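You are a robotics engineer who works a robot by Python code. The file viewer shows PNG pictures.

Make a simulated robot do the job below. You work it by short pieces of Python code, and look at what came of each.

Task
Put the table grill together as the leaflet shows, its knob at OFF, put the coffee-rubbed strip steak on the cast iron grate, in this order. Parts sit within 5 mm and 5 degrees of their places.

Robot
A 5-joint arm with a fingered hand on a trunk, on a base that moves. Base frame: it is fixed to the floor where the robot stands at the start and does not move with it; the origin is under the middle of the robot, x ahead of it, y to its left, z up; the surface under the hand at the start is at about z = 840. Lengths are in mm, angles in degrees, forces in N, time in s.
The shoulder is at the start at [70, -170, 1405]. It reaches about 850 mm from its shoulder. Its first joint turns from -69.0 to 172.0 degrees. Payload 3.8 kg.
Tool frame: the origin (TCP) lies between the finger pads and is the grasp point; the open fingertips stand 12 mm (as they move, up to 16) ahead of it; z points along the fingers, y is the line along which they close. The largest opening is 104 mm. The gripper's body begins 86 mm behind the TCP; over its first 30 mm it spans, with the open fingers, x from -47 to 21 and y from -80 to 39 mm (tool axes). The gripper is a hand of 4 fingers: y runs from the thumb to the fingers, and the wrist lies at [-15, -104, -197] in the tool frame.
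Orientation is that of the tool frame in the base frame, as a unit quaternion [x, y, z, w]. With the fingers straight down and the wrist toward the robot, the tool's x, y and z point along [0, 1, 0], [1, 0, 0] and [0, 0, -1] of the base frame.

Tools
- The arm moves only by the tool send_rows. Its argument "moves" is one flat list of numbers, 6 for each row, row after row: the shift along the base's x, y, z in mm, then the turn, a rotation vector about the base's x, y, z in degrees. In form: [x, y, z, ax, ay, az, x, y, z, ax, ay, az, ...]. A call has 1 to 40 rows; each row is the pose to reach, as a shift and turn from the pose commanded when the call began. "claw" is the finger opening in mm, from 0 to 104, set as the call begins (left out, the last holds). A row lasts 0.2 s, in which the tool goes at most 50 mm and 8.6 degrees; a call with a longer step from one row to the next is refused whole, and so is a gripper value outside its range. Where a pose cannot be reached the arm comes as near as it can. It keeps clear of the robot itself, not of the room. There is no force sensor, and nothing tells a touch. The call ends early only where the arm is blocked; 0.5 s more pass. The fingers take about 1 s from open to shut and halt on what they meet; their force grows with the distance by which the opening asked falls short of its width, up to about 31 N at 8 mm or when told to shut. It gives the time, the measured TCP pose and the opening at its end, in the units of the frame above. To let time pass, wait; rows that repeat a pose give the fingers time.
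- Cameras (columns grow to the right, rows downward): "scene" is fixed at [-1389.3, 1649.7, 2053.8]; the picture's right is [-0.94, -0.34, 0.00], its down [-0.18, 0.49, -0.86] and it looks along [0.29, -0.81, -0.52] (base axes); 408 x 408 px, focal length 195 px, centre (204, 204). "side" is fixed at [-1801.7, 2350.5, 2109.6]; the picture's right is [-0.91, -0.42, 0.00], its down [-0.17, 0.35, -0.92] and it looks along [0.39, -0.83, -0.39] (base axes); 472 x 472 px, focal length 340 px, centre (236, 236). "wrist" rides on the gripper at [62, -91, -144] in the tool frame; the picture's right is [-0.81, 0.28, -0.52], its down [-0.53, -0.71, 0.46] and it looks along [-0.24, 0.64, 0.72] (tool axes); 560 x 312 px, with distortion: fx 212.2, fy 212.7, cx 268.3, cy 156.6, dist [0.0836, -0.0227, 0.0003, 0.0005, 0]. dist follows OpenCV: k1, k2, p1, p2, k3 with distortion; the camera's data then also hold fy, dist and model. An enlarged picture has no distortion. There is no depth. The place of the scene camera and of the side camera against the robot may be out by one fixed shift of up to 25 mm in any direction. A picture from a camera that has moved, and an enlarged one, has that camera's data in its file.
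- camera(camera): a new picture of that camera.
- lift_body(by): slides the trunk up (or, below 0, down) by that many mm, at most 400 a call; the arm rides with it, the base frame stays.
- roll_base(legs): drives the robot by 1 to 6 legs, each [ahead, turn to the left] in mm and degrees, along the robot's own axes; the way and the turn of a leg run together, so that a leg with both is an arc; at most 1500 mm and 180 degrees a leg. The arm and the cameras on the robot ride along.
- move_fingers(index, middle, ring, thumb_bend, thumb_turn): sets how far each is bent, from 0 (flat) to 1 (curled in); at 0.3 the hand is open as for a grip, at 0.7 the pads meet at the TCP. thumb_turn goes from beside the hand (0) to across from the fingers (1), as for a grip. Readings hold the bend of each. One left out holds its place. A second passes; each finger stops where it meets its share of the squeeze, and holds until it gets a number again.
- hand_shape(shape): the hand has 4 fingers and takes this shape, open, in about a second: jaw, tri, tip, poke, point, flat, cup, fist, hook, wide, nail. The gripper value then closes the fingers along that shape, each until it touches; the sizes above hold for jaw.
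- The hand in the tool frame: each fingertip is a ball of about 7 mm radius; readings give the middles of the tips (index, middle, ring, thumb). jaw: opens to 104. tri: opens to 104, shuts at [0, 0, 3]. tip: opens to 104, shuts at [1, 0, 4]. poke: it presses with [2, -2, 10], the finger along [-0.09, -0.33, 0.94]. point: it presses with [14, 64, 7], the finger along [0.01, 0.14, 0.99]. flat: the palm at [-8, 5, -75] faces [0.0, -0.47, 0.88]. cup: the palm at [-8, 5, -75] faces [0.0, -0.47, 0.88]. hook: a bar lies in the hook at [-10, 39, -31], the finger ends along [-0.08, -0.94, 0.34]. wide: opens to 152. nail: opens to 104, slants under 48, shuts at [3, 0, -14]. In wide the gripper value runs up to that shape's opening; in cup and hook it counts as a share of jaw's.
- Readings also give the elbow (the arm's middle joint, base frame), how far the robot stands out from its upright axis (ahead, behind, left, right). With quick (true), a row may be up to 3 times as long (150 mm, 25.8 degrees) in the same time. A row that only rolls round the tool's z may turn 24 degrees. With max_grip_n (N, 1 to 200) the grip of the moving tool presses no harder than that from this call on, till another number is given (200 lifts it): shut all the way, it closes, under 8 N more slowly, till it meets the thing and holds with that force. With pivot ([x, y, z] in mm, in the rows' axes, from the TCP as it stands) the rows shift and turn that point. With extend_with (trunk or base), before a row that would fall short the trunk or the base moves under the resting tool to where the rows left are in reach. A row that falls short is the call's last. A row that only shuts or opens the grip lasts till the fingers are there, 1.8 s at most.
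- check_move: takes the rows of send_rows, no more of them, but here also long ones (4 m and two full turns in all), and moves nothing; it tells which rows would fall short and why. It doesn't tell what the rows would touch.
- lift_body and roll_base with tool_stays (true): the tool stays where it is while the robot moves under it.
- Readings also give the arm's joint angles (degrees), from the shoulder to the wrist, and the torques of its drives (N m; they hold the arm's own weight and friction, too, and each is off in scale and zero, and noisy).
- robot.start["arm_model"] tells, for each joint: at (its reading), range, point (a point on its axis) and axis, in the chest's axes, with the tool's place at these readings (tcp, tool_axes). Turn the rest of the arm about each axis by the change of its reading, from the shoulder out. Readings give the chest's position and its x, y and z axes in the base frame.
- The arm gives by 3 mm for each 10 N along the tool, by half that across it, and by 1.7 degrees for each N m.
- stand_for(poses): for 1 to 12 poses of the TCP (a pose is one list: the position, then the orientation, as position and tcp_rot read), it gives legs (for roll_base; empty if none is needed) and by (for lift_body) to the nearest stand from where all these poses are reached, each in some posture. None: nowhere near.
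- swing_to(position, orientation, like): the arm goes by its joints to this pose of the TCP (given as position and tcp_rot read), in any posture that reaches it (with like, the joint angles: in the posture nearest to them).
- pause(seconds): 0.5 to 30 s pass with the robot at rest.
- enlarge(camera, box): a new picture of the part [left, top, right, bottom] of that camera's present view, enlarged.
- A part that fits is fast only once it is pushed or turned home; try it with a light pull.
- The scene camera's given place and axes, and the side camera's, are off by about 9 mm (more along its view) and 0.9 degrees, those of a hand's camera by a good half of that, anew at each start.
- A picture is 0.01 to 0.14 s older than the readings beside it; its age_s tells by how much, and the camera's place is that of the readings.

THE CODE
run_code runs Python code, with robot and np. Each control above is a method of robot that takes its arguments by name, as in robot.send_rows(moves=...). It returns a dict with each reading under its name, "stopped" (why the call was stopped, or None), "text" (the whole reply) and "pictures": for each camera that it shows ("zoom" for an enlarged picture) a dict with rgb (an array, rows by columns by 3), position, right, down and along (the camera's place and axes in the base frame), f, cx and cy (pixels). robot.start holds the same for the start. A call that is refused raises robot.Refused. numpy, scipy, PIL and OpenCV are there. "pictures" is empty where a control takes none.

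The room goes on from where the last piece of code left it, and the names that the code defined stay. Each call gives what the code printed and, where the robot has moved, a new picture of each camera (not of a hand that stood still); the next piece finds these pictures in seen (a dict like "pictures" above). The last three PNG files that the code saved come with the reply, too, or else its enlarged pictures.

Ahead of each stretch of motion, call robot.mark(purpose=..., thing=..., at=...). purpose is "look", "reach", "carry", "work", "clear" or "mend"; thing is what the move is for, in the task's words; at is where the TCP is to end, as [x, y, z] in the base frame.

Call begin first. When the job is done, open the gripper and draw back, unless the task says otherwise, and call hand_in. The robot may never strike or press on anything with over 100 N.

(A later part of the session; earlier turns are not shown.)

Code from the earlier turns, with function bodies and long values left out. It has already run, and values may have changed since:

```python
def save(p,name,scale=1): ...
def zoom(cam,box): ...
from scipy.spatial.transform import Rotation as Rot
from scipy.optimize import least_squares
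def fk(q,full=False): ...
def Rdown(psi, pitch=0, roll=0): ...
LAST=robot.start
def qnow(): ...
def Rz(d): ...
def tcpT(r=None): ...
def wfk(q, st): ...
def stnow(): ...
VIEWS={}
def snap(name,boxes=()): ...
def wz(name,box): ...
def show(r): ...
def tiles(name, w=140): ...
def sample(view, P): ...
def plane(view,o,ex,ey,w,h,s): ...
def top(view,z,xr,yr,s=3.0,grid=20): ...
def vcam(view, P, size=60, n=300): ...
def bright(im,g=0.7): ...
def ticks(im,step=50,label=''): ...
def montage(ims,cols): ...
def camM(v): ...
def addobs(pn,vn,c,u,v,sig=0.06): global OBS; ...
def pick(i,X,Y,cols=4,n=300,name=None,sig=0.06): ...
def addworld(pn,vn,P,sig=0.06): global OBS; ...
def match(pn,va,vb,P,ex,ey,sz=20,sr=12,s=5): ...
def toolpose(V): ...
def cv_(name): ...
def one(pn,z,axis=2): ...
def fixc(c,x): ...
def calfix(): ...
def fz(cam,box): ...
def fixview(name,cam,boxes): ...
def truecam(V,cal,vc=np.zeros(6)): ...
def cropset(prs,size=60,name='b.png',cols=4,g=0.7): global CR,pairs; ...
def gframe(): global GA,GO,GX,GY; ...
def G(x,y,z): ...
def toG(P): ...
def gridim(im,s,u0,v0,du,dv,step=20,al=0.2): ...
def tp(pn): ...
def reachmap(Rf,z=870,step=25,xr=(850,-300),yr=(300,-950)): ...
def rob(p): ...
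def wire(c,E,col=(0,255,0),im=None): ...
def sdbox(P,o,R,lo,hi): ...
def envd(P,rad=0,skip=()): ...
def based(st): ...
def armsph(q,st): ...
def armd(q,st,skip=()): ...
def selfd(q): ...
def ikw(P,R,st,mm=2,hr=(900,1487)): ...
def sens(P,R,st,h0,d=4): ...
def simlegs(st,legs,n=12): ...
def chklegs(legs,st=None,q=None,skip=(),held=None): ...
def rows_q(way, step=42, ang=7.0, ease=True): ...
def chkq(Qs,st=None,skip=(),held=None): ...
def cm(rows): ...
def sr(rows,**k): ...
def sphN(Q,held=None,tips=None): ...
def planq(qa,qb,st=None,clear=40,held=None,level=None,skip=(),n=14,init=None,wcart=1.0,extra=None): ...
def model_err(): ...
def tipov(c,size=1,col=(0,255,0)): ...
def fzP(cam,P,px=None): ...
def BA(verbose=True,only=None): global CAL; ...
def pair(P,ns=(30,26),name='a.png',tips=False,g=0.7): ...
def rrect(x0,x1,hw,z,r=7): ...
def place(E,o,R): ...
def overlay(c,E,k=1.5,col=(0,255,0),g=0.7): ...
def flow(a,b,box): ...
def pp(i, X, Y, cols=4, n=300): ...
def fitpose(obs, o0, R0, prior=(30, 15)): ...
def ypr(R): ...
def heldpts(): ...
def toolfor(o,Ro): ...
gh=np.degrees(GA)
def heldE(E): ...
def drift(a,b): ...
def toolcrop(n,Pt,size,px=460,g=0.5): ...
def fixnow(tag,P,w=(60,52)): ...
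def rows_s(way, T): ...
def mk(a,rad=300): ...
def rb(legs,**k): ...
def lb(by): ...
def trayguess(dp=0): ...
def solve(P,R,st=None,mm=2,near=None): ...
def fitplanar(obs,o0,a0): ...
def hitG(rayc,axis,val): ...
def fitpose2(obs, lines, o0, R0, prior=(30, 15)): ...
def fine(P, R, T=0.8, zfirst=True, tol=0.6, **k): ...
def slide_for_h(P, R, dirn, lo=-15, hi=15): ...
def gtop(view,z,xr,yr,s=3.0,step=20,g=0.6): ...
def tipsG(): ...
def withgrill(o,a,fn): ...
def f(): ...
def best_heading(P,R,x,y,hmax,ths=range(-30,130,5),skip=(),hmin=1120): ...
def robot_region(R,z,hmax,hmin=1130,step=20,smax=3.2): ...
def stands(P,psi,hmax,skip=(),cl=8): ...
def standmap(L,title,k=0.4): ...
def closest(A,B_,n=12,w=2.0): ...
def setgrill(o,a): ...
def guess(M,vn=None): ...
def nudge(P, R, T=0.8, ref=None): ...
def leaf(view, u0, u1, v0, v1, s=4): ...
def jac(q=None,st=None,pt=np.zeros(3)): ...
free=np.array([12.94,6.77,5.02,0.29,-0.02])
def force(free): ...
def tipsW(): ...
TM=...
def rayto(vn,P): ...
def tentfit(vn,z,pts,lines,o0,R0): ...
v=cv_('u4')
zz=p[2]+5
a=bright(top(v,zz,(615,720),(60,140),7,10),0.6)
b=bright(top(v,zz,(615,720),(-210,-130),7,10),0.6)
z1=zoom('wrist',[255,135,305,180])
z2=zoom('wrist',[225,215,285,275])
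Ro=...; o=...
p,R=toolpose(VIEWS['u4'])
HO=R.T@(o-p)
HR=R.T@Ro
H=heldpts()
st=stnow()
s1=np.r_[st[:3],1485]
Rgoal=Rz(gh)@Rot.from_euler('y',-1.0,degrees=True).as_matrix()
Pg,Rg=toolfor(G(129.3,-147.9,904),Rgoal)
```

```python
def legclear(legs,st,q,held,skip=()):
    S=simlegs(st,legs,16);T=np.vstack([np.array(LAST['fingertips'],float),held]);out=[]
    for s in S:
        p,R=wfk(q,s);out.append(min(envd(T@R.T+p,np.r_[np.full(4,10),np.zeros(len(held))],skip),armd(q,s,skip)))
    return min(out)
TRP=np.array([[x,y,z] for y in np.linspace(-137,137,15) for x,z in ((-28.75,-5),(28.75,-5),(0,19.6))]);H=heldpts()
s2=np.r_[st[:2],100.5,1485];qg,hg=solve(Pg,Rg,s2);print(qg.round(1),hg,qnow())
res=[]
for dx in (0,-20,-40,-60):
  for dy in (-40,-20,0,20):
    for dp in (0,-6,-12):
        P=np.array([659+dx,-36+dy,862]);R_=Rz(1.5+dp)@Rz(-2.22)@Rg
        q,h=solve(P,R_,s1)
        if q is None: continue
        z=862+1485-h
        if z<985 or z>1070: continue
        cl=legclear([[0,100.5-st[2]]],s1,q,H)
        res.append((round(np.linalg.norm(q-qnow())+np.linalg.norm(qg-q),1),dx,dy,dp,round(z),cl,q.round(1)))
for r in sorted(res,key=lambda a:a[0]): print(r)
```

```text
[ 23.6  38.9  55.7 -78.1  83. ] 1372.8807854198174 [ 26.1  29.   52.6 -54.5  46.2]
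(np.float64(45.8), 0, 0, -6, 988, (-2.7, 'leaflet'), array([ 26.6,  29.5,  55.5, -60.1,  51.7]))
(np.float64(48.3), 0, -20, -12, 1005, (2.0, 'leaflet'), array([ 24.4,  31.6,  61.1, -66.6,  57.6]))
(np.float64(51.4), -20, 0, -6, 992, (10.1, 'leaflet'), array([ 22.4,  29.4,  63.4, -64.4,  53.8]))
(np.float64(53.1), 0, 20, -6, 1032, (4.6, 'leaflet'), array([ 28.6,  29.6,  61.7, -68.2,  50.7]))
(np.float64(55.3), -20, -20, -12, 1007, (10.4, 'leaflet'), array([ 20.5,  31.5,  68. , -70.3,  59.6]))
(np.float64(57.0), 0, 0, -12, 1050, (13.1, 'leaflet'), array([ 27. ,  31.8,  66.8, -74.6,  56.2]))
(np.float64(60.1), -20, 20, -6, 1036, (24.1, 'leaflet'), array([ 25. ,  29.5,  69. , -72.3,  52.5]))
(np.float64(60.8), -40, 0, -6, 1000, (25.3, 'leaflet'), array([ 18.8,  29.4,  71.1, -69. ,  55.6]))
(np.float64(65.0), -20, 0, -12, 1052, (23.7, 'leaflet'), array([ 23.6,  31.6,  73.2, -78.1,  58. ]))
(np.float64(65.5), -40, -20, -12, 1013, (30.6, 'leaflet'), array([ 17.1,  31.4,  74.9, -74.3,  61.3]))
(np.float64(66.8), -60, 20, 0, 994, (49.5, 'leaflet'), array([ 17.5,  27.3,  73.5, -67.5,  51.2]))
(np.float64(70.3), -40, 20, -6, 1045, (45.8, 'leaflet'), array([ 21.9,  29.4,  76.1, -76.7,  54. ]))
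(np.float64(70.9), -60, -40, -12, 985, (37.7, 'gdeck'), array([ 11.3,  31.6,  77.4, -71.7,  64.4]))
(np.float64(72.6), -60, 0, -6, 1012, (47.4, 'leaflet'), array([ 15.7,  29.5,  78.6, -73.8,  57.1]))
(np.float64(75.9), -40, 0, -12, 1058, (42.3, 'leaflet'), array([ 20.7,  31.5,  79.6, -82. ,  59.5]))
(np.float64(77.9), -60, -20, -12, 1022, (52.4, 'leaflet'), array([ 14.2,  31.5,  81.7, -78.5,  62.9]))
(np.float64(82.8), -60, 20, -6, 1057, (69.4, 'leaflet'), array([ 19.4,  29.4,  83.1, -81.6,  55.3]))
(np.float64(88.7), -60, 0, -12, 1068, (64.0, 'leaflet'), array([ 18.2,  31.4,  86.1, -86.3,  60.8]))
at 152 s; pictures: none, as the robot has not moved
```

```python
lb(1485-stnow()[3])
st=stnow()
def levelway(qa,qb,n=8):
    # joint path along which the tool's tilt and place change evenly
    pa,Ra=fk(qa);pb,Rb=fk(qb);rv=Rot.from_matrix(Rb@Ra.T).as_rotvec();W=[np.array(qa,float)]
    for t in np.linspace(0,1,n+1)[1:-1]:
        P=pa+t*(pb-pa);R=Rot.from_rotvec(t*rv).as_matrix()@Ra
        def f(q):
            p,Rq=fk(q);return np.r_[(p-P)*[1,1,0.15],np.degrees(Rot.from_matrix(Rq@R.T).as_rotvec())*[20,20,3]]
        W.append(least_squares(f,qa+t*(np.array(qb)-qa)).x)
    return np.array(W+[np.array(qb,float)])
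q1,h=solve(np.array([599,-16,862]),Rz(1.5)@Rz(-2.22)@Rdown(2.22,0.6,0.0),st);print(q1,h)
way=levelway(qnow(),q1);rows,Qs=rows_s(way,1.6);print(rows.round(1));chkq(Qs,held=H)
if cm(rows): sr(rows)
print(LAST['fingertips'],force(free))
c=snap('u5');tiles('u5')
def heldtop(vn,s=7,g=0.6):
    v=cv_(vn);p,R=toolpose(VIEWS[vn]);o=p+R@HO;Ro=R@HR
    f=lambda y0,y1:gridim(bright(plane(v,o+Ro@[50,y1,0],-Ro[:,1],-Ro[:,0],y1-y0,100,s),g),s,y1,50,-1,-1,10)
    return np.hstack([f(100,170),f(-180,-100)])
save(np.vstack([heldtop('u4'),heldtop('u5')]),'a.png')
```

```text
{'stopped': None, 'time_s': 153.7, 'position': [659.6, -36.1, 970.4], 'width': 52.8, 'joint angles': [26.2, 28.9, 0.0, 52.0, 0.0, -53.9, 46.2], 'robot x, y, heading': [-76.7, -205.9, 54.9], 'chest position': [-75.6, -209.0, 1486.3], 'joint torques': [13.21, 7.63, 1.61, 5.67, -0.13, 0.33, 0.03]}
[ 17.72  29.58  84.1  -78.13  50.41] 1293.97013424809
[[ -0.8   0.3   0.9   0.   -0.   -0. ]
 [ -5.3   1.9   5.8   0.   -0.1  -0. ]
 [-14.5   5.1  16.8   0.   -0.2  -0.1]
 [-27.7   9.6  34.    0.   -0.3  -0.1]
 [-41.8  14.5  54.5   0.   -0.5  -0.1]
 [-53.2  18.3  72.2   0.   -0.6  -0.1]
 [-59.2  20.3  82.    0.   -0.7  -0. ]
 [-60.3  20.6  83.9   0.   -0.7  -0. ]]
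n 8 arm (133.9, 'can') tips/held (36.3, 'leaflet') self 101 margin 36.9 end [ 599.2  -16.  1054.5]
every row is in reach
fingertips at the last pose, as now bent (base frame): [[629.0, -14.0, 1067.0], [596.0, -24.0, 1115.0], [594.0, -40.0, 1122.0], [565.0, -15.0, 1065.0]]
{'stopped': None, 'time_s': 155.7, 'position': [600.4, -14.7, 1054.4], 'width': 52.8, 'joint angles': [17.9, 29.6, 0.0, 83.9, 0.0, -77.9, 50.4], 'robot x, y, heading': [-76.7, -205.9, 54.9], 'chest position': [-75.8, -209.0, 1486.3], 'joint torques': [12.91, 7.02, 1.5, 5.22, -0.14, 0.29, -0.04]}
[[0.1, 31.6, -11.0], [-8.4, -2.1, -59.5], [-25.3, -4.2, -66.5], [0.1, -33.1, -9.8]] [ 0.5  0.6 -0.8]
at 156 s; pictures: scene, wrist, side, a.png
```

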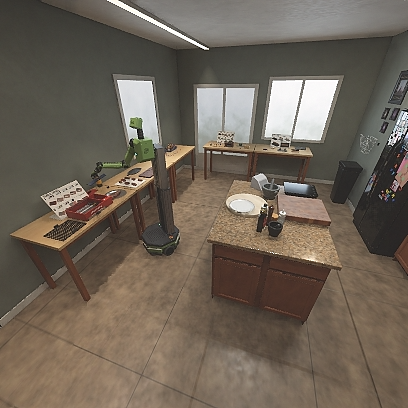

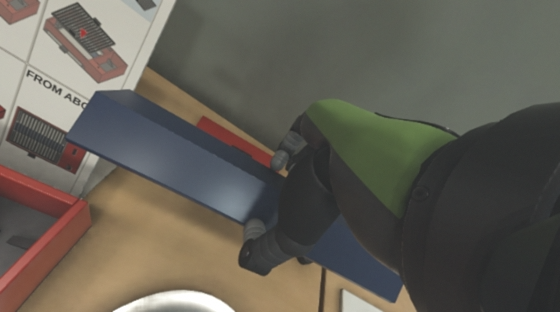

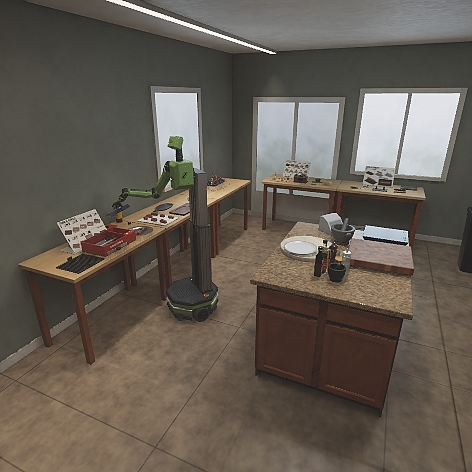

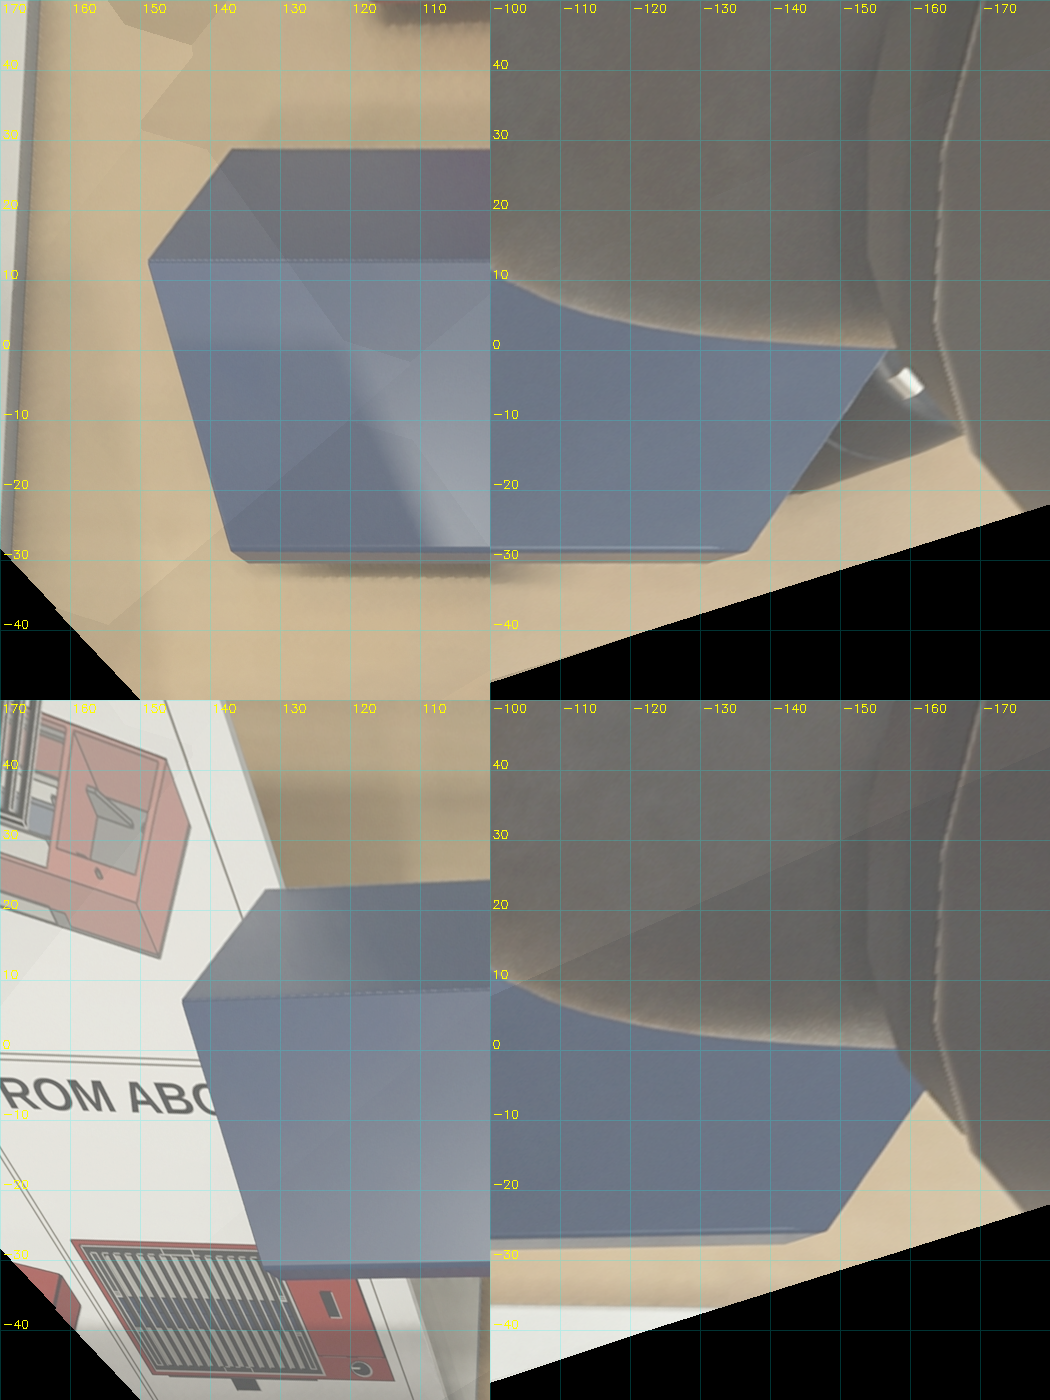

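```python
def heldfit(vn,pts,lines):
    p,R=toolpose(VIEWS[vn]);o=p+R@HO;Ro=R@HR
    obs=[(TM[k],rayto(vn,o+Ro@[*xy,0]),0.3) for k,xy in pts.items()]
    ls=[(TM[a],np.array(TM[b])-TM[a],rayto(vn,o+Ro@[*xy,0]),0.3) for a,b,xy in lines]
    o,Ro=fitpose2(obs,ls,o,Ro);print(vn,'o',o.round(1),'G',toG(o),'ypr',ypr(Ro).round(2),'in tool',(R.T@(o-p)).round(1),ypr(Rdown(0,0,0)@R.T@Ro).round(2))
    return R.T@(o-p),R.T@Ro
HO4,HR4=HO.copy(),HR.copy()
HO,HR=heldfit('u5',dict(nl=(-30.8,132.3),fl=(23,132.1),rl=(7.1,144),nr=(-25.8,-148.1)),[('nr','rr',(-5.8,-162.1))])
H=heldpts();H2=TRP@(HR@Rot.from_euler('x',-6,degrees=True).as_matrix()).T+HO
st=stnow();print(legclear([[0,100.5-st[2]]],st,qnow(),np.vstack([H,H2])))
for th in (97,99,101,103):
  for ex in (0,-4):
    Pg,Rg=toolfor(G(129.3,-147.9,904),Rz(gh)@Rot.from_euler('xy',[-ex,-1.5],degrees=True).as_matrix())
    s2=np.r_[st[:2],th,1485];q,h=solve(Pg,Rg,s2)
    print(th,ex,ypr(Rg@Rdown(0,0,0).T).round(1),None if q is None else (q.round(1),round(h),sens(Pg,Rg,s2,h)))
```

```text
res [0.2 0.3 0.2 0.1] [0.2] sd [0.32 0.82 0.37 0.48 0.64 0.25]
u5 o [ 600.1  -16.4 1058.9] G [ 287.47 -526.23 1058.95] ypr [ 0.95 -3.47 -5.87] in tool [-1.2 -1.  -4.1] [-0.58 -2.77 -5.91]
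(62.8, 'leaflet')
97 0 [3.1 1.2 5.9] (array([ 22.9,  37.8,  65.2, -81.2,  82.9]), 1343, np.float64(2.2))
97 -4 [3.3 1.1 9.9] (array([ 20. ,  37.1,  63.9, -74.3,  87. ]), 1369, np.float64(1.7))
99 0 [3.1 1.2 5.9] (array([ 21.2,  37.8,  58.9, -74.7,  85.5]), 1380, np.float64(1.7))
99 -4 [3.3 1.1 9.9] (array([ 18.7,  37.4,  58.1, -68.6,  89.4]), 1399, np.float64(1.4))
101 0 [3.1 1.2 5.9] (array([ 20.3,  38. ,  52.6, -68.8,  87.6]), 1410, np.float64(1.5))
101 -4 [3.3 1.1 9.9] (array([ 17.9,  37.6,  52.4, -63.4,  91.4]), 1425, np.float64(1.2))
103 0 [3.1 1.2 5.9] (array([ 20. ,  38.2,  46.2, -63.3,  89.4]), 1435, np.float64(1.3))
103 -4 [3.3 1.1 9.9] (array([ 17.7,  37.9,  46.4, -58.4,  93.1]), 1447, np.float64(1.1))
at 156 s; pictures: none, as the robot has not moved
```

```python
res=[]
for dx in (0,15,-15):
  for dy in (-20,0,20,40):
    for dp in (0,-6,-12):
        Pg_,Rg_=toolfor(np.array([600+dx,-16+dy,866]),Rz(1+dp)@Rot.from_euler('xy',[3.0,-2.5],degrees=True).as_matrix())
        q,h=solve(Pg_,Rg_,st)
        if q is None: continue
        z=866+st[3]-h
        if z<1005 or z>1075: continue
        cl=legclear([[0,97.5-st[2]]],st,q,np.vstack([H,H2]))
        res.append((round(np.linalg.norm(q-qnow())+np.linalg.norm(np.array([20,37.1,63.9,-74.3,87])-q),1),dx,dy,dp,round(z),cl,q.round(1)))
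for r in sorted(res,key=lambda a:a[0])[:12]: print(r)
```

```text
(np.float64(44.1), 15, 0, -12, 1037, (24.0, 'leaflet'), array([ 18. ,  29.6,  77.9, -72. ,  64.8]))
(np.float64(44.8), 0, 40, -6, 1069, (66.7, 'leaflet'), array([ 21.4,  26.9,  81.8, -76.2,  58.2]))
(np.float64(45.6), 0, 0, -12, 1048, (42.4, 'leaflet'), array([ 16.1,  29.7,  83.4, -75.8,  65.7]))
(np.float64(46.4), -15, 20, -6, 1036, (62.8, 'leaflet'), array([ 15.7,  27.3,  83.2, -72.6,  60.8]))
(np.float64(47.3), 15, 40, -6, 1055, (46.8, 'leaflet'), array([ 23.1,  26.9,  75.9, -71.8,  57.4]))
(np.float64(47.8), 0, 20, -6, 1022, (42.6, 'leaflet'), array([ 17.6,  27.2,  77.2, -68.2,  59.9]))
(np.float64(47.9), 0, -20, -12, 1009, (28.0, 'leaflet'), array([ 12.8,  30. ,  79.3, -68.9,  67.4]))
(np.float64(50.5), -15, -20, -12, 1020, (44.6, 'leaflet'), array([ 10.7,  30.2,  84.9, -72.7,  68.5]))
(np.float64(51.1), -15, 0, -12, 1060, (61.6, 'leaflet'), array([ 14.5,  29.9,  88.7, -79.7,  66.6]))
(np.float64(53.6), 15, 20, -6, 1009, (23.3, 'leaflet'), array([ 19.9,  27. ,  70.8, -63.9,  58.9]))
at 156 s; pictures: none, as the robot has not moved
```

```python
q2=np.array([16.1,29.7,83.4,-75.8,65.7])
rows,Qs=rows_s([qnow(),q2],1.2);print(rows.round(1));chkq(Qs,held=H)
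if cm(rows): sr(rows)
c=snap('u6');tiles('u6')
save(heldtop('u6'),'a.png');print(LAST['fingertips'])
```

```text
[[  0.    0.1  -0.4   0.3   0.   -0.4]
 [  0.1   0.4  -2.5   1.9   0.   -2.4]
 [  0.2   0.8  -5.8   4.4   0.1  -5.7]
 [  0.5   1.1  -9.    7.    0.2  -9. ]
 [  0.7   1.2 -10.9   8.5   0.2 -11. ]
 [  0.8   1.3 -11.3   8.8   0.2 -11.4]]
n 6 arm (160.1, 'leaflet') tips/held (47.1, 'leaflet') self 103 margin 37.2 end [ 601.2  -13.9 1044. ]
every row is in reach
fingertips at the last pose, as now bent (base frame): [[629.0, -20.0, 1055.0], [594.0, -31.0, 1101.0], [589.0, -47.0, 1106.0], [567.0, -8.0, 1055.0]]
{'stopped': None, 'time_s': 157.4, 'position': [600.8, -13.6, 1045.0], 'width': 52.8, 'joint angles': [16.1, 29.7, 0.0, 83.6, 0.0, -76.0, 65.6], 'robot x, y, heading': [-76.7, -205.9, 54.9], 'chest position': [-75.8, -209.1, 1486.3], 'joint torques': [11.84, 7.42, 1.45, 5.33, -0.15, 0.4, -0.01]}
[[0.1, 31.6, -11.0], [-8.4, -2.1, -59.5], [-25.3, -4.2, -66.5], [0.1, -33.1, -9.8]]
at 157 s; pictures: scene, wrist, side, a.png
```

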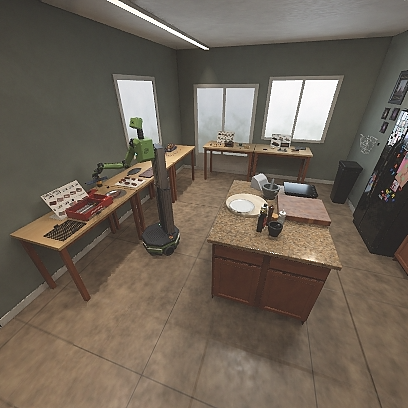

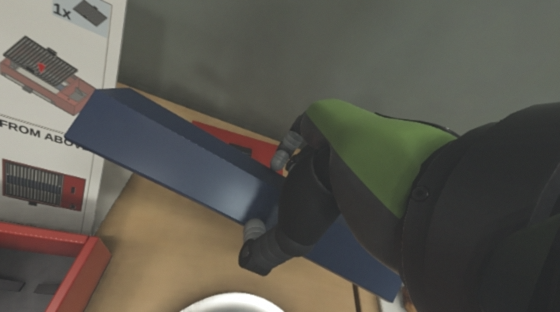

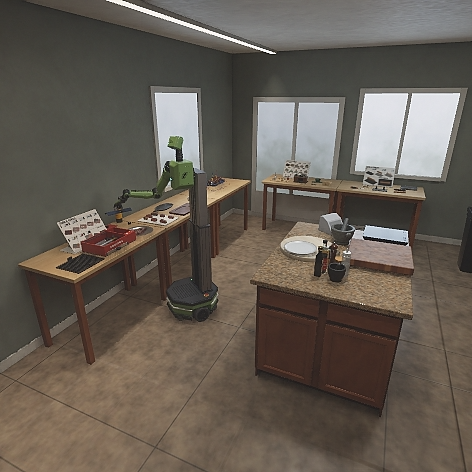

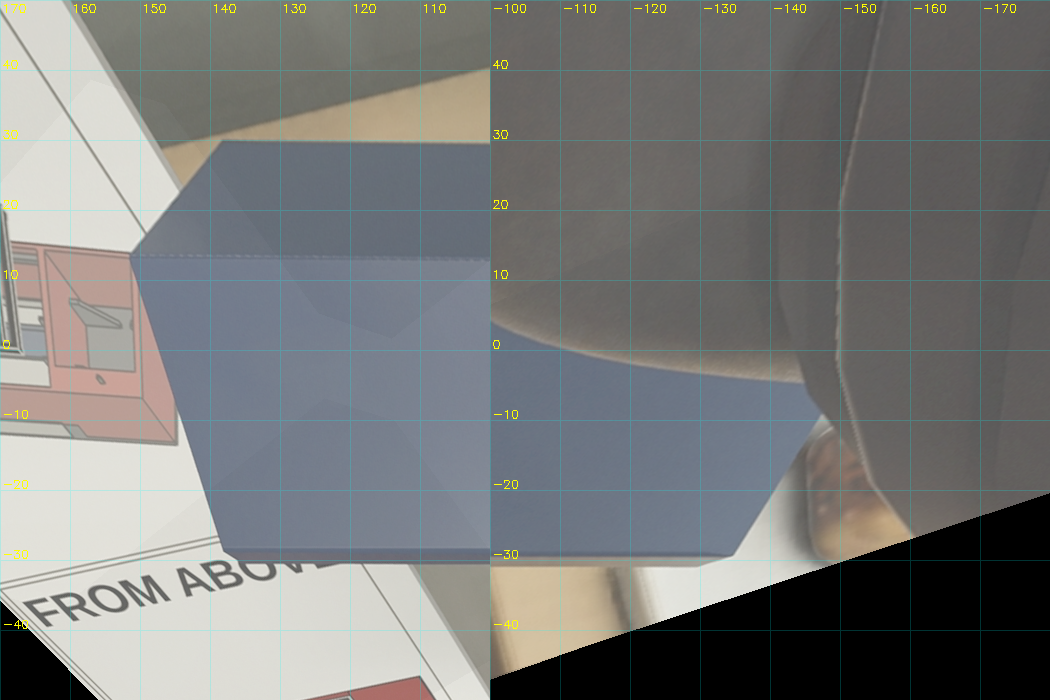

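```python
HO,HR=heldfit('u6',dict(nl=(-28.6,138),fl=(30,138.2),rl=(13.5,151.4),nr=(-29.3,-134.8)),[('nr','rr',(-9,-147.7))])
rb([[0,98.3-stnow()[2]]])
c=snap('u7');tiles('u7')
save(heldtop('u7'),'a.png');print(LAST['fingertips'],stnow())
```

```text
res [0.  0.2 0.2 0.3] [0.4] sd [0.46 0.75 0.29 0.54 0.57 0.28]
u6 o [ 599.1  -16.4 1048.8] G [ 286.5  -526.18 1048.81] ypr [-10.48  -2.3    4.25] in tool [-2.1 -1.4 -4.4] [-0.27 -2.49 -4.59]
{'stopped': None, 'time_s': 160.1, 'position': [287.2, 393.9, 1043.1], 'width': 52.8, 'joint angles': [16.1, 29.7, 0.0, 83.6, 0.0, -76.0, 65.6], 'robot x, y, heading': [-75.1, -208.7, 97.8], 'chest position': [-76.5, -207.4, 1486.9], 'joint torques': [11.46, 7.51, 1.28, 5.95, -0.12, 0.29, 0.04]}
[[1.2, 32.3, -11.0], [-8.4, -2.1, -59.5], [-25.3, -4.2, -66.5], [1.1, -33.4, -12.3]] [ -76.5  -207.4    97.87 1486.9 ]
at 160 s; pictures: scene, wrist, side, a.png
```

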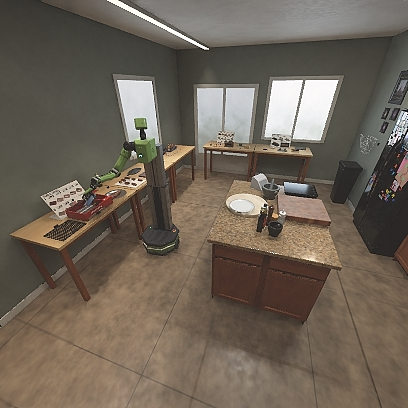

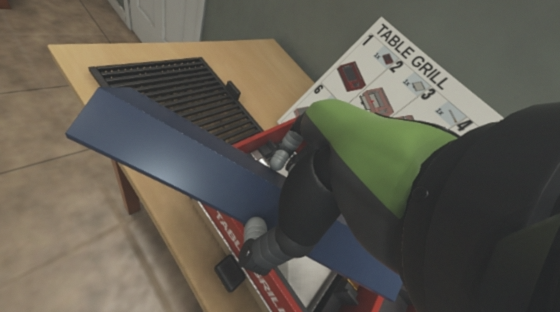

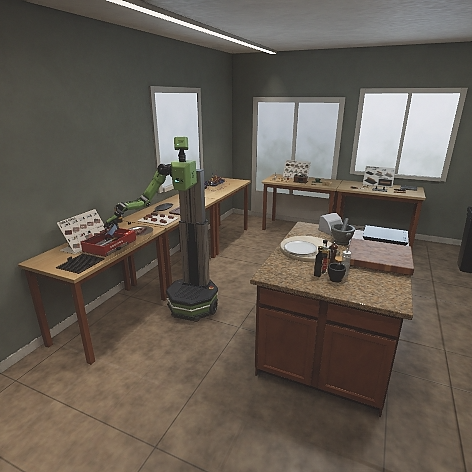

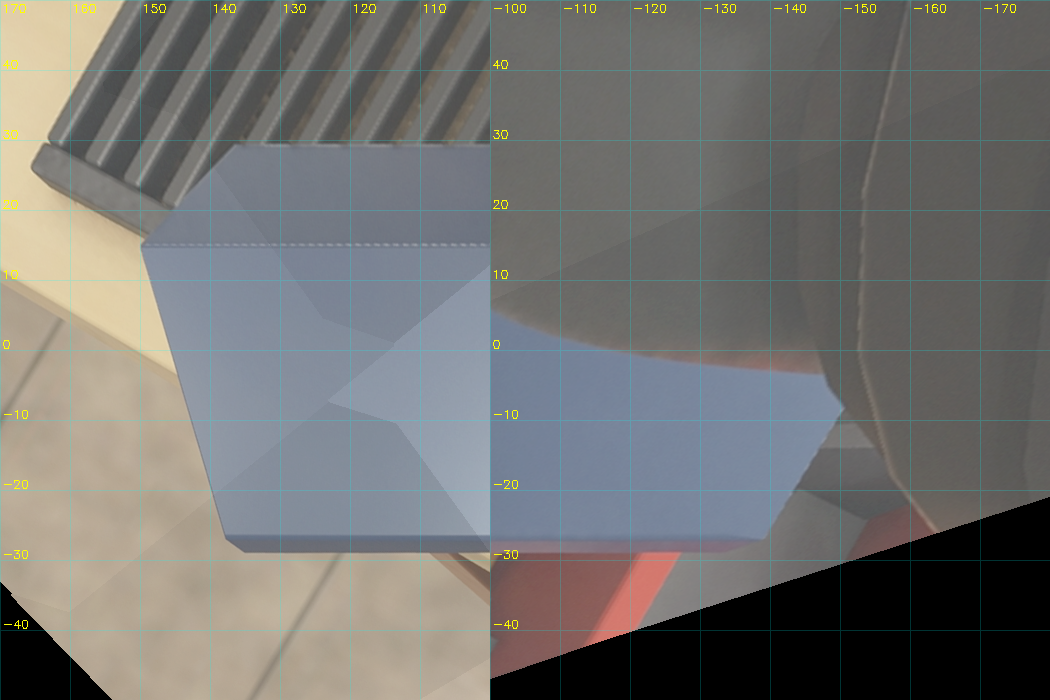

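```python
HO,HR=heldfit('u7',dict(nl=(-26.8,137.8),fl=(29.4,136.3),rl=(15,149.9),nr=(-26.9,-139.2)),[('nr','rr',(-8.3,-150.4))])
H=heldpts();st=stnow()
Rgoal=Rz(gh)@Rot.from_euler('xy',[1.0,0],degrees=True).as_matrix()
Pg,Rg=toolfor(G(129.3,-148.0,904),Rgoal);q,h=solve(Pg,Rg,st);print(q,h,ypr(Rg@Rdown(0,0,0).T),sens(Pg,Rg,st,h))
way=levelway(qnow(),q);rows,Qs=rows_s(way,2.2);print(rows.round(1));chkq(Qs,held=H)
```

```text
res [0.1 0.1 0.1 0. ] [-0.] sd [0.27 0.88 0.29 0.35 0.71 0.3 ]
u7 o [ 288.7  391.4 1048. ] G [  -7.88 -106.68 1047.99] ypr [32.5   0.22  4.15] in tool [-2.2 -0.1 -4.9] [-0.52 -0.08 -4.65]
[ 21.66  39.01  67.1  -82.79  84.06] 1335.6379216627672 [2.74 0.03 5.66] 2.2
[[  0.9  -0.2   0.1  -0.   -0.   -0.2]
 [  6.3  -1.7   0.6  -0.1  -0.   -1.3]
 [ 18.2  -4.9   1.5  -0.4  -0.1  -3.9]
 [ 36.6  -9.8   2.2  -0.8  -0.3  -7.9]
 [ 59.6 -15.9   2.2  -1.3  -0.5 -12.8]
 [ 83.9 -22.3   2.   -1.8  -0.7 -18.1]
 [105.9 -28.2   2.2  -2.3  -0.8 -22.8]
 [123.2 -32.8   3.2  -2.7  -1.  -26.6]
 [134.4 -35.8   4.5  -2.9  -1.1 -28.9]
 [139.5 -37.2   5.2  -3.   -1.1 -30. ]
 [140.3 -37.4   5.4  -3.1  -1.1 -30.2]]
n 11 arm (142.2, 'gfront') tips/held (92.1, 'gdeck') self 103 margin 32.2 end [ 427.5  358.1 1050.8]
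at 160 s; pictures: none, as the robot has not moved
```

```python
if cm(rows):
    sr(rows)
    lb(953-tcpT()[0][2])
c=snap('u8');tiles('u8');v=cv_('u8')
save(heldtop('u8'),'a.png');print(LAST['fingertips'],stnow())
save(np.hstack([gtop(v,940,(60,200),(-50,30),6,10),gtop(v,940,(60,200),(-330,-250),6,10)]),'b.png')
save(gtop(v,940,(-10,270),(-410,20),3,20),'c.png')
```

```text
every row is in reach
fingertips at the last pose, as now bent (base frame): [[458.0, 357.0, 1061.0], [425.0, 342.0, 1108.0], [424.0, 325.0, 1113.0], [393.0, 355.0, 1062.0]]
{'stopped': None, 'time_s': 163.1, 'position': [426.9, 356.3, 1051.7], 'width': 52.7, 'joint angles': [21.5, 39.0, 0.0, 67.7, 0.0, -83.1, 84.1], 'robot x, y, heading': [-75.1, -208.7, 97.8], 'chest position': [-76.2, -207.7, 1486.9], 'joint torques': [11.38, 9.18, 1.46, 4.47, -0.11, 0.17, 0.03]}
{'stopped': None, 'time_s': 164.9, 'position': [427.5, 357.0, 954.1], 'width': 52.7, 'joint angles': [21.6, 39.0, 0.0, 67.6, 0.0, -83.1, 84.1], 'robot x, y, heading': [-75.1, -208.7, 97.8], 'chest position': [-76.4, -207.8, 1388.6], 'joint torques': [11.58, 9.4, 1.47, 4.52, -0.16, 0.18, 0.04]}
[[1.2, 32.3, -11.0], [-8.4, -2.1, -59.5], [-25.3, -4.2, -66.5], [0.3, -32.5, -10.9]] [ -76.4  -207.8    97.86 1388.6 ]
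at 165 s; pictures: scene, wrist, side, a.png, b.png, c.png
```

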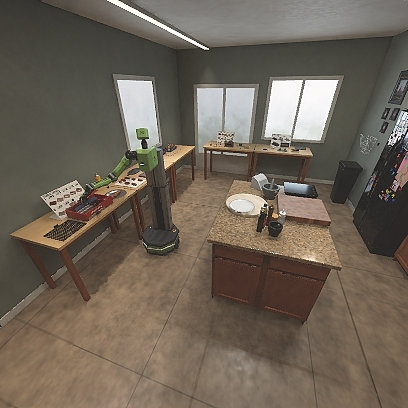

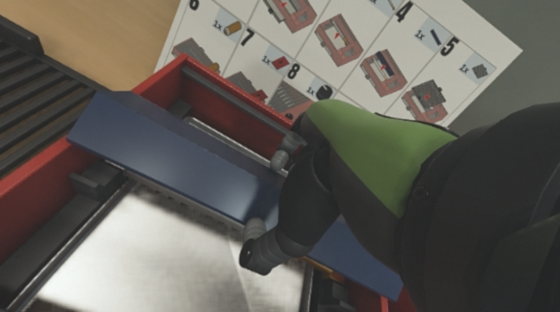

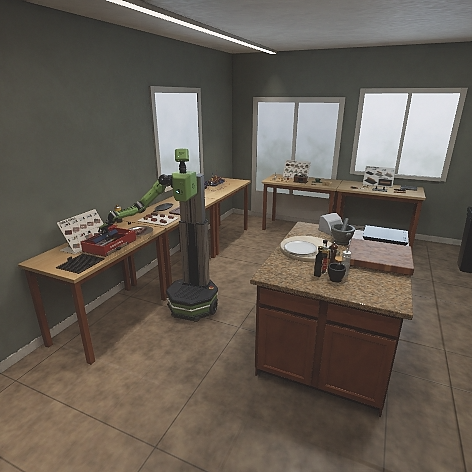

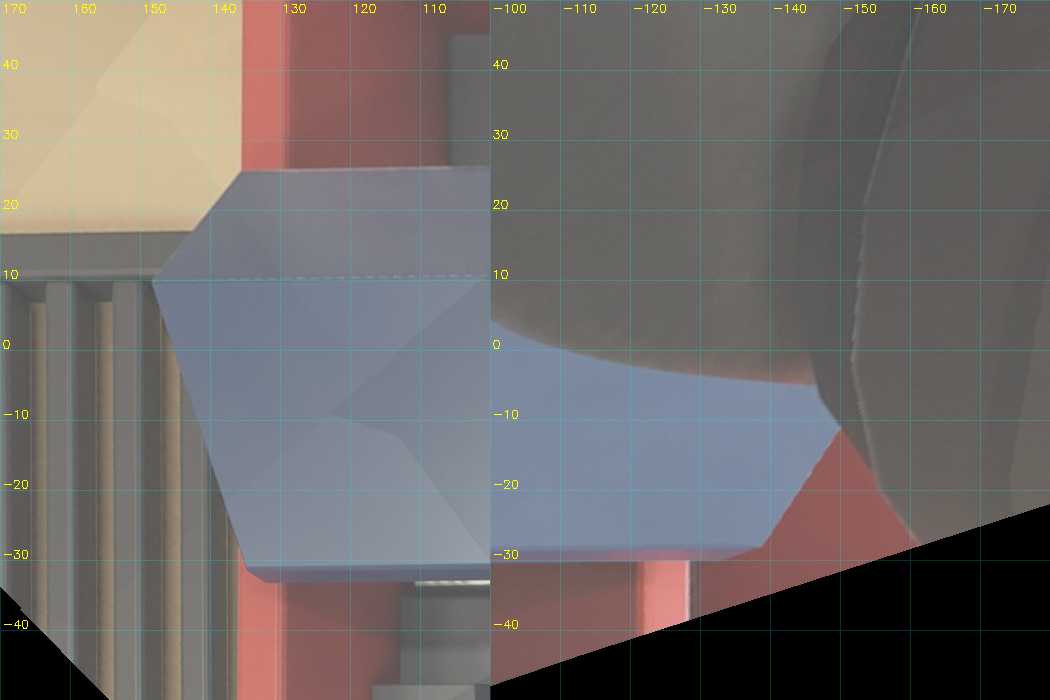

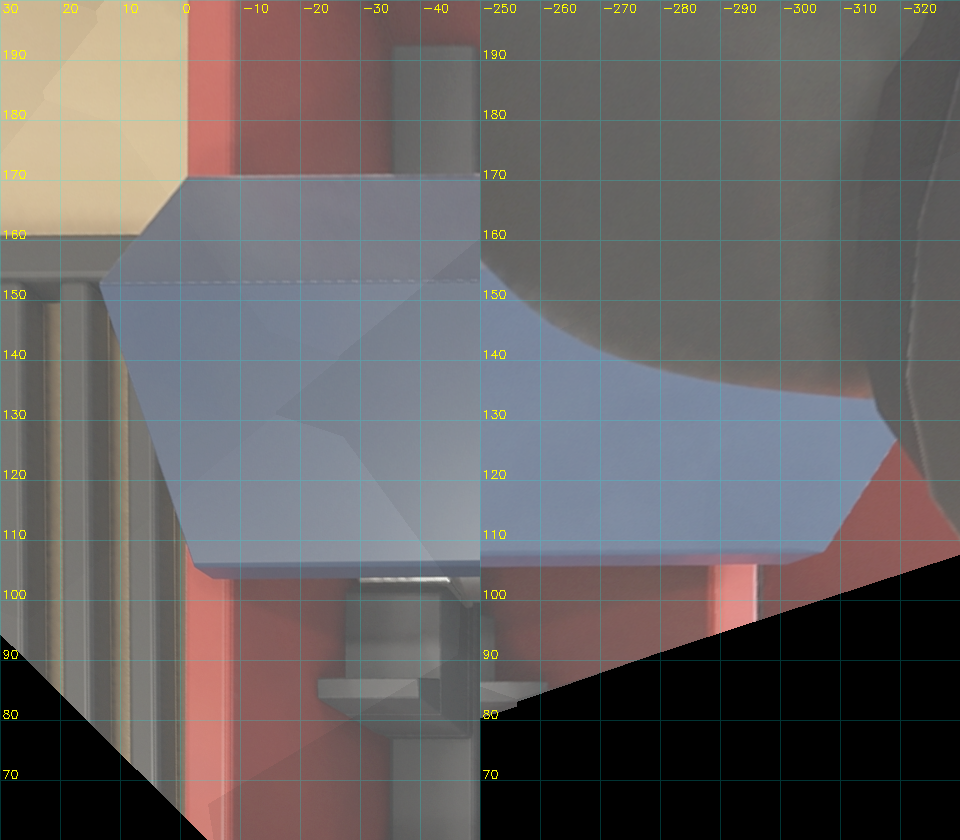

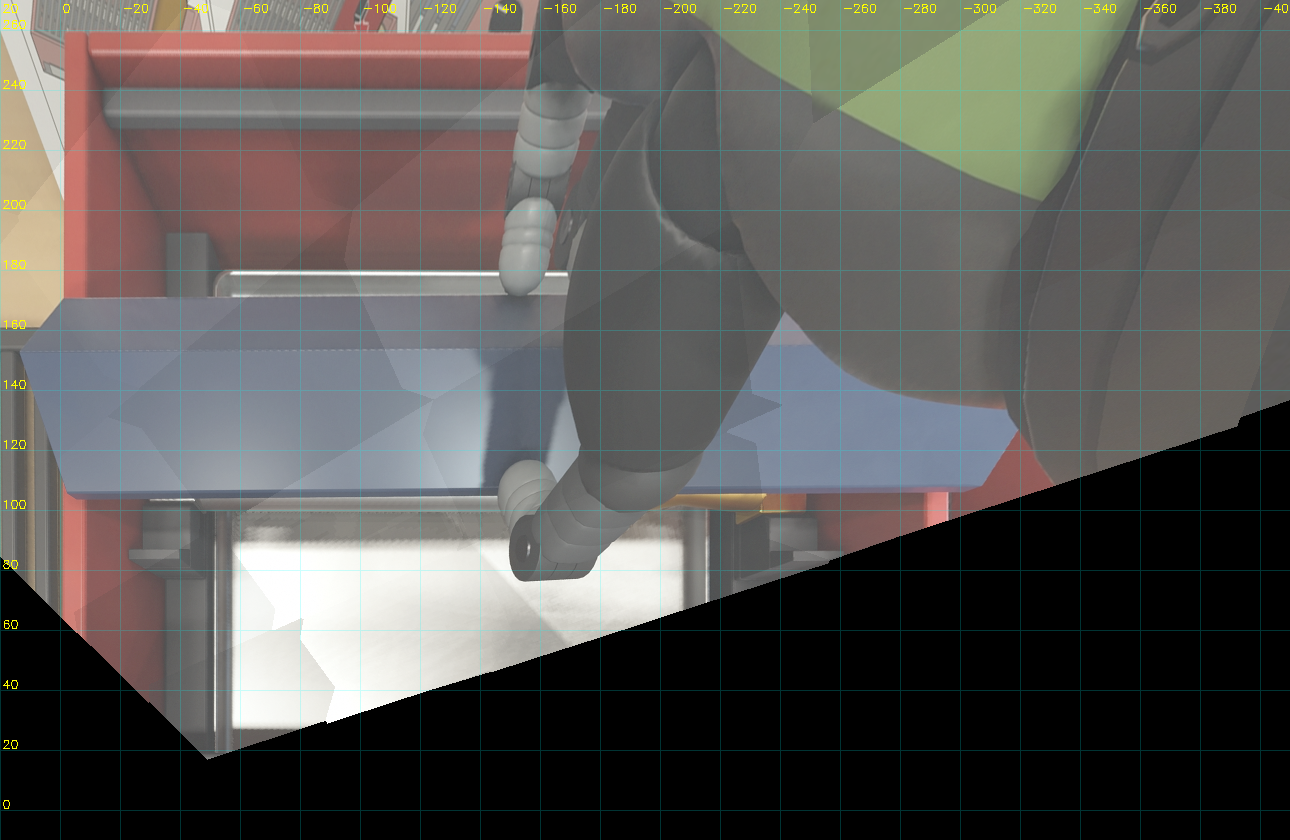

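```python
HO,HR=heldfit('u8',dict(nl=(-30.8,134.8),fl=(25.5,135.5),rl=(9.9,148.3),nr=(-28,-138.8)),[('nr','rr',(-11.1,-150))])
p,R=toolpose(VIEWS['u8']);o=p+R@HO;Ro=R@HR
for k,m in TM.items(): print(k,toG(o+Ro@np.array(m)).round(1))
save(np.hstack([gtop(v,910.5,(70,130),(-50,10),8,10),gtop(v,910.5,(70,130),(-310,-250),8,10)]),'b.png')
v7=cv_('b7');save(np.hstack([gtop(v7,910.5,(80,180),(-50,10),8,10),gtop(v7,910.5,(80,180),(-310,-250),8,10)]),'c.png')
```

```text
res [0.2 0.3 0.2 0.2] [0.2] sd [0.3  0.87 0.31 0.49 0.65 0.27]
u8 o [426.9 355.  957.6] G [ 128.82 -148.41  957.59] ypr [ 2.31 -1.2  -0.65] in tool [-1.2 -0.2 -3.9] [-0.49 -1.24 -6.3 ]
nl [ 99.9 -11.5 955.4]
fl [157.4 -11.4 956.7]
rl [128.2 -11.2 975.6]
nr [ 100.3 -285.4  958.5]
fr [ 157.7 -285.4  959.7]
rr [ 128.6 -285.2  978.7]
nlb [100.  -11.5 950.4]
nrb [ 100.4 -285.5  953.5]
at 165 s; pictures: b.png, c.png
```

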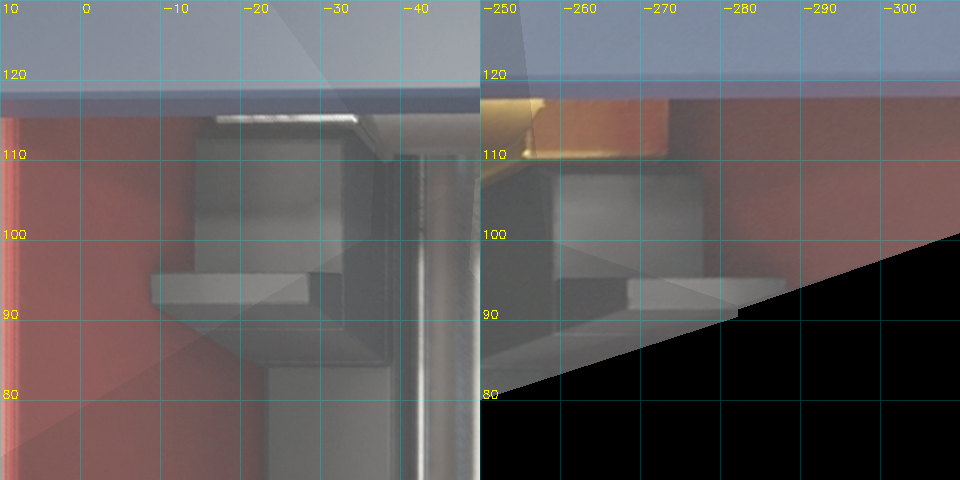

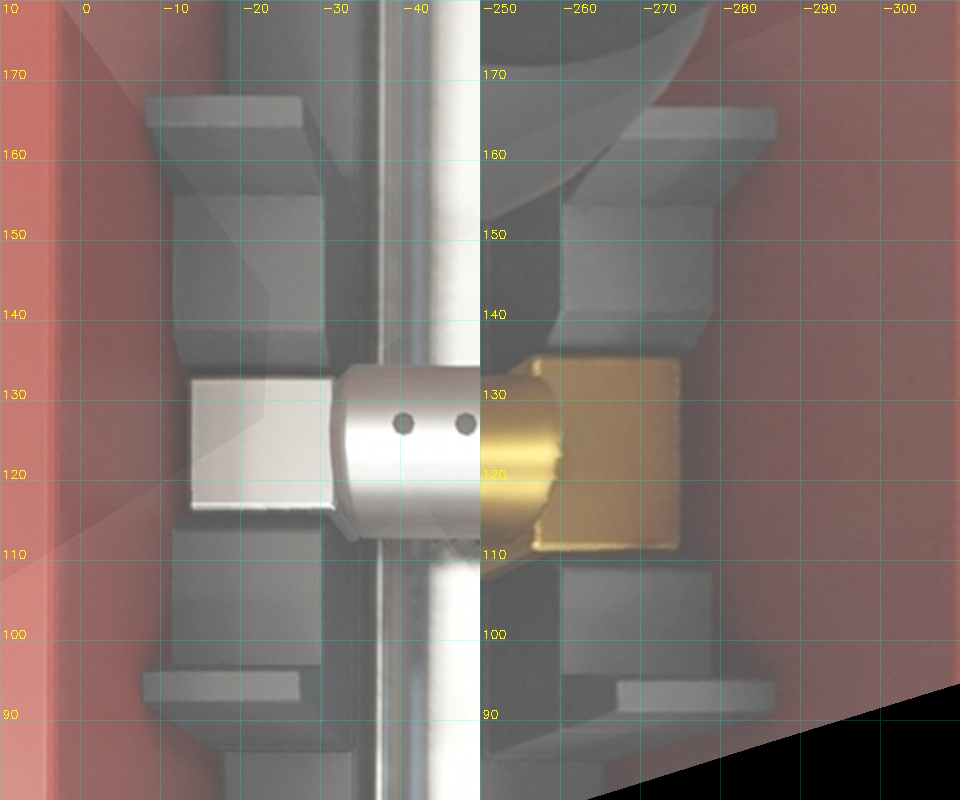

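```python
fr2=np.array(LAST['joint torques'])[[0,1,3,5,6]]
lb(-54.5)
print(force(fr2),LAST['fingertips'])
c=snap('u9');tiles('u9');v=cv_('u9')
save(heldtop('u9'),'a.png')
save(np.hstack([gtop(v,904,(80,180),(-50,10),8,10),gtop(v,904,(80,180),(-310,-250),8,10)]),'b.png')
```

```text
{'stopped': None, 'time_s': 166.1, 'position': [419.3, 359.1, 906.7], 'width': 30.1, 'joint angles': [21.8, 38.9, 0.0, 68.3, 0.0, -83.7, 84.0], 'robot x, y, heading': [-75.1, -208.7, 97.8], 'chest position': [-79.9, -210.8, 1334.2], 'joint torques': [7.1, 9.31, 1.65, 0.4, -0.14, 0.25, -0.01]}
[-8.4 -3.  12.5] [[2.4, 20.4, -14.8], [-9.4, -2.0, -55.6], [-25.2, -4.9, -63.9], [0.1, -21.5, -19.0]]
at 166 s; pictures: scene, wrist, side, a.png, b.png
```

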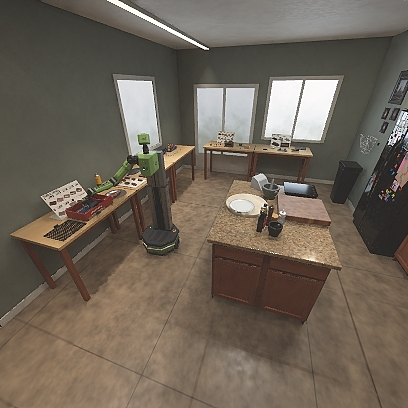

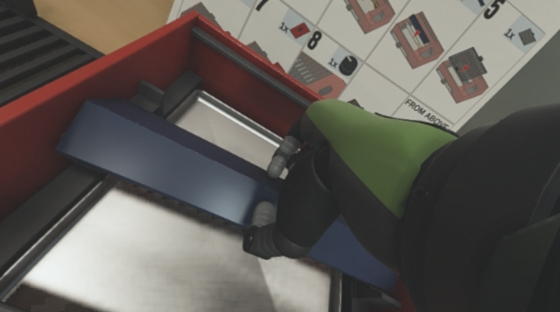

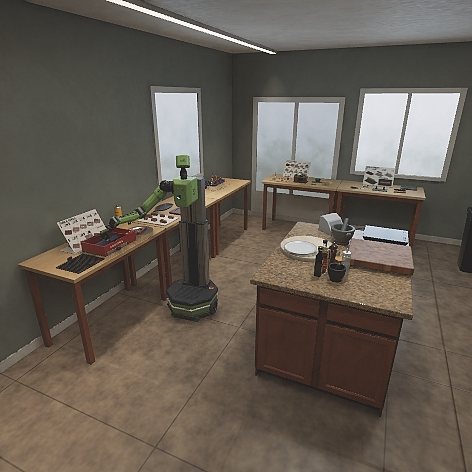

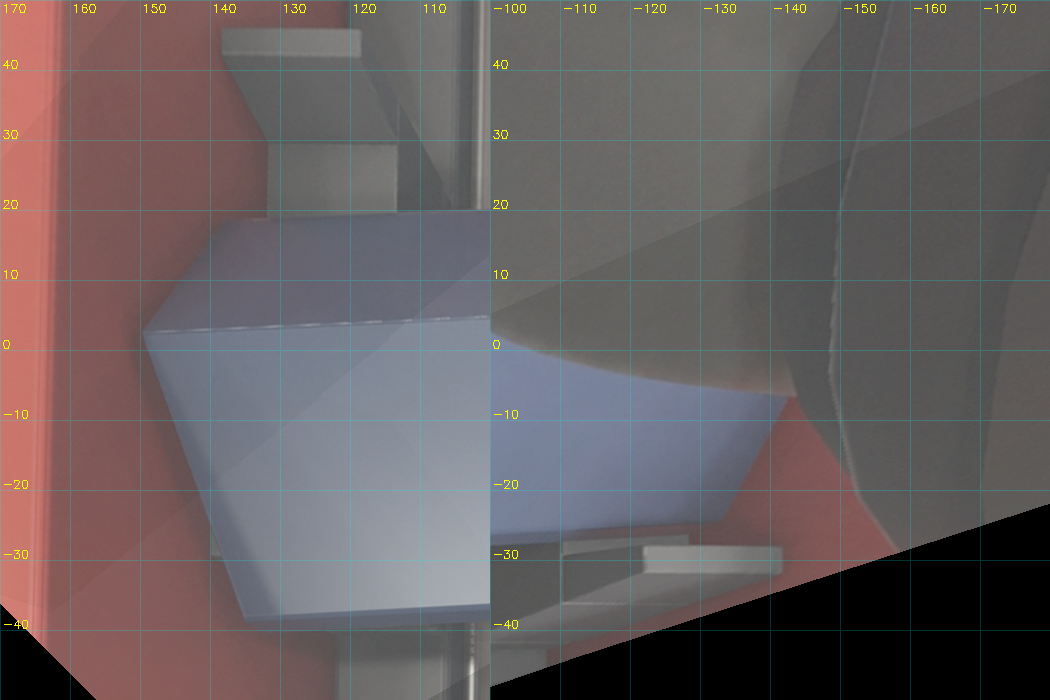

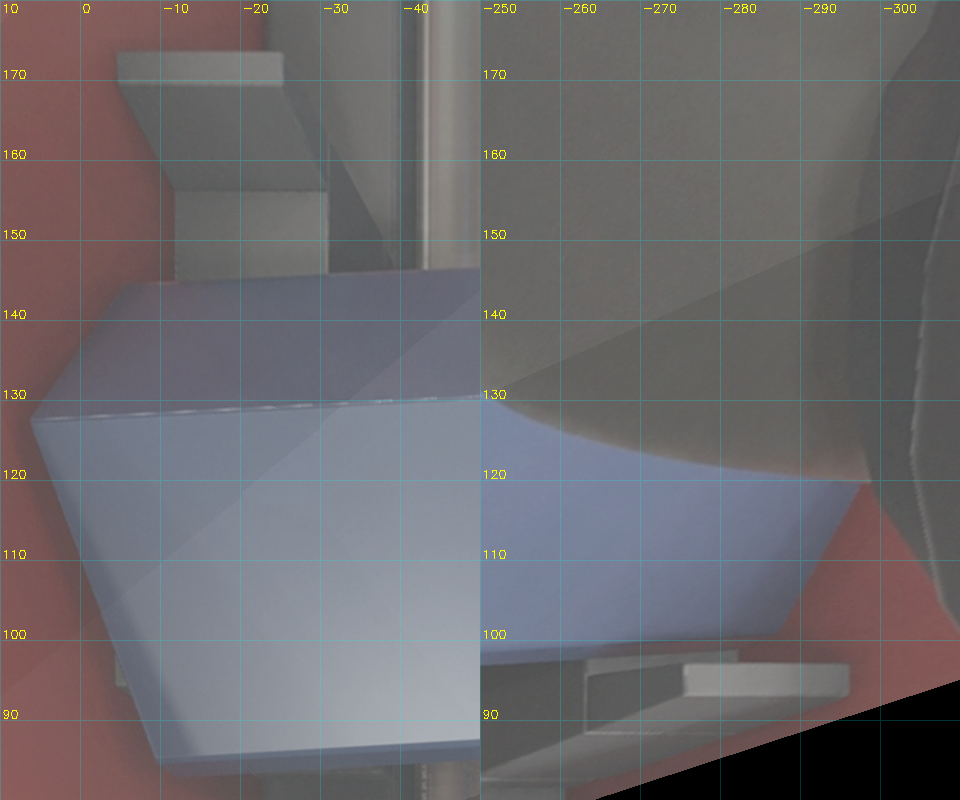

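```python
robot.mark(purpose='mend',thing='heat tent',at=[float(x) for x in G(124,-148,935)])
sr([0]*6,claw=44)
print(force(fr2),LAST['fingertips'])
lb(36)
c=snap('v7');tiles('v7');v=cv_('v7')
save(np.hstack([gtop(v,904,(75,180),(-50,15),8,10),gtop(v,904,(75,180),(-315,-250),8,10)]),'b.png')
save(gtop(v,940,(-10,270),(-410,20),3,20),'c.png')
```

```text
{'stopped': None, 'time_s': 167.4, 'position': [424.8, 359.9, 903.9], 'width': 46.1, 'joint angles': [22.3, 38.8, 0.0, 67.4, 0.0, -83.3, 83.7], 'robot x, y, heading': [-75.1, -208.7, 97.7], 'chest position': [-79.6, -210.5, 1334.0], 'joint torques': [8.22, 6.55, 1.53, 1.71, -0.13, 0.07, -0.06]}
[-2.1 -2.2 10.2] [[1.0, 29.1, -14.5], [-8.7, -4.1, -47.6], [-25.5, -6.9, -56.7], [1.0, -34.2, -13.7]]
{'stopped': None, 'time_s': 168.5, 'position': [426.6, 356.8, 932.6], 'width': 44.1, 'joint angles': [21.6, 39.0, 0.0, 67.8, 0.0, -83.4, 84.0], 'robot x, y, heading': [-75.1, -208.7, 97.8], 'chest position': [-75.6, -207.9, 1367.7], 'joint torques': [11.64, 9.5, 1.54, 4.62, -0.14, -0.05, -0.08]}
at 169 s; pictures: scene, wrist, side, b.png, c.png
```

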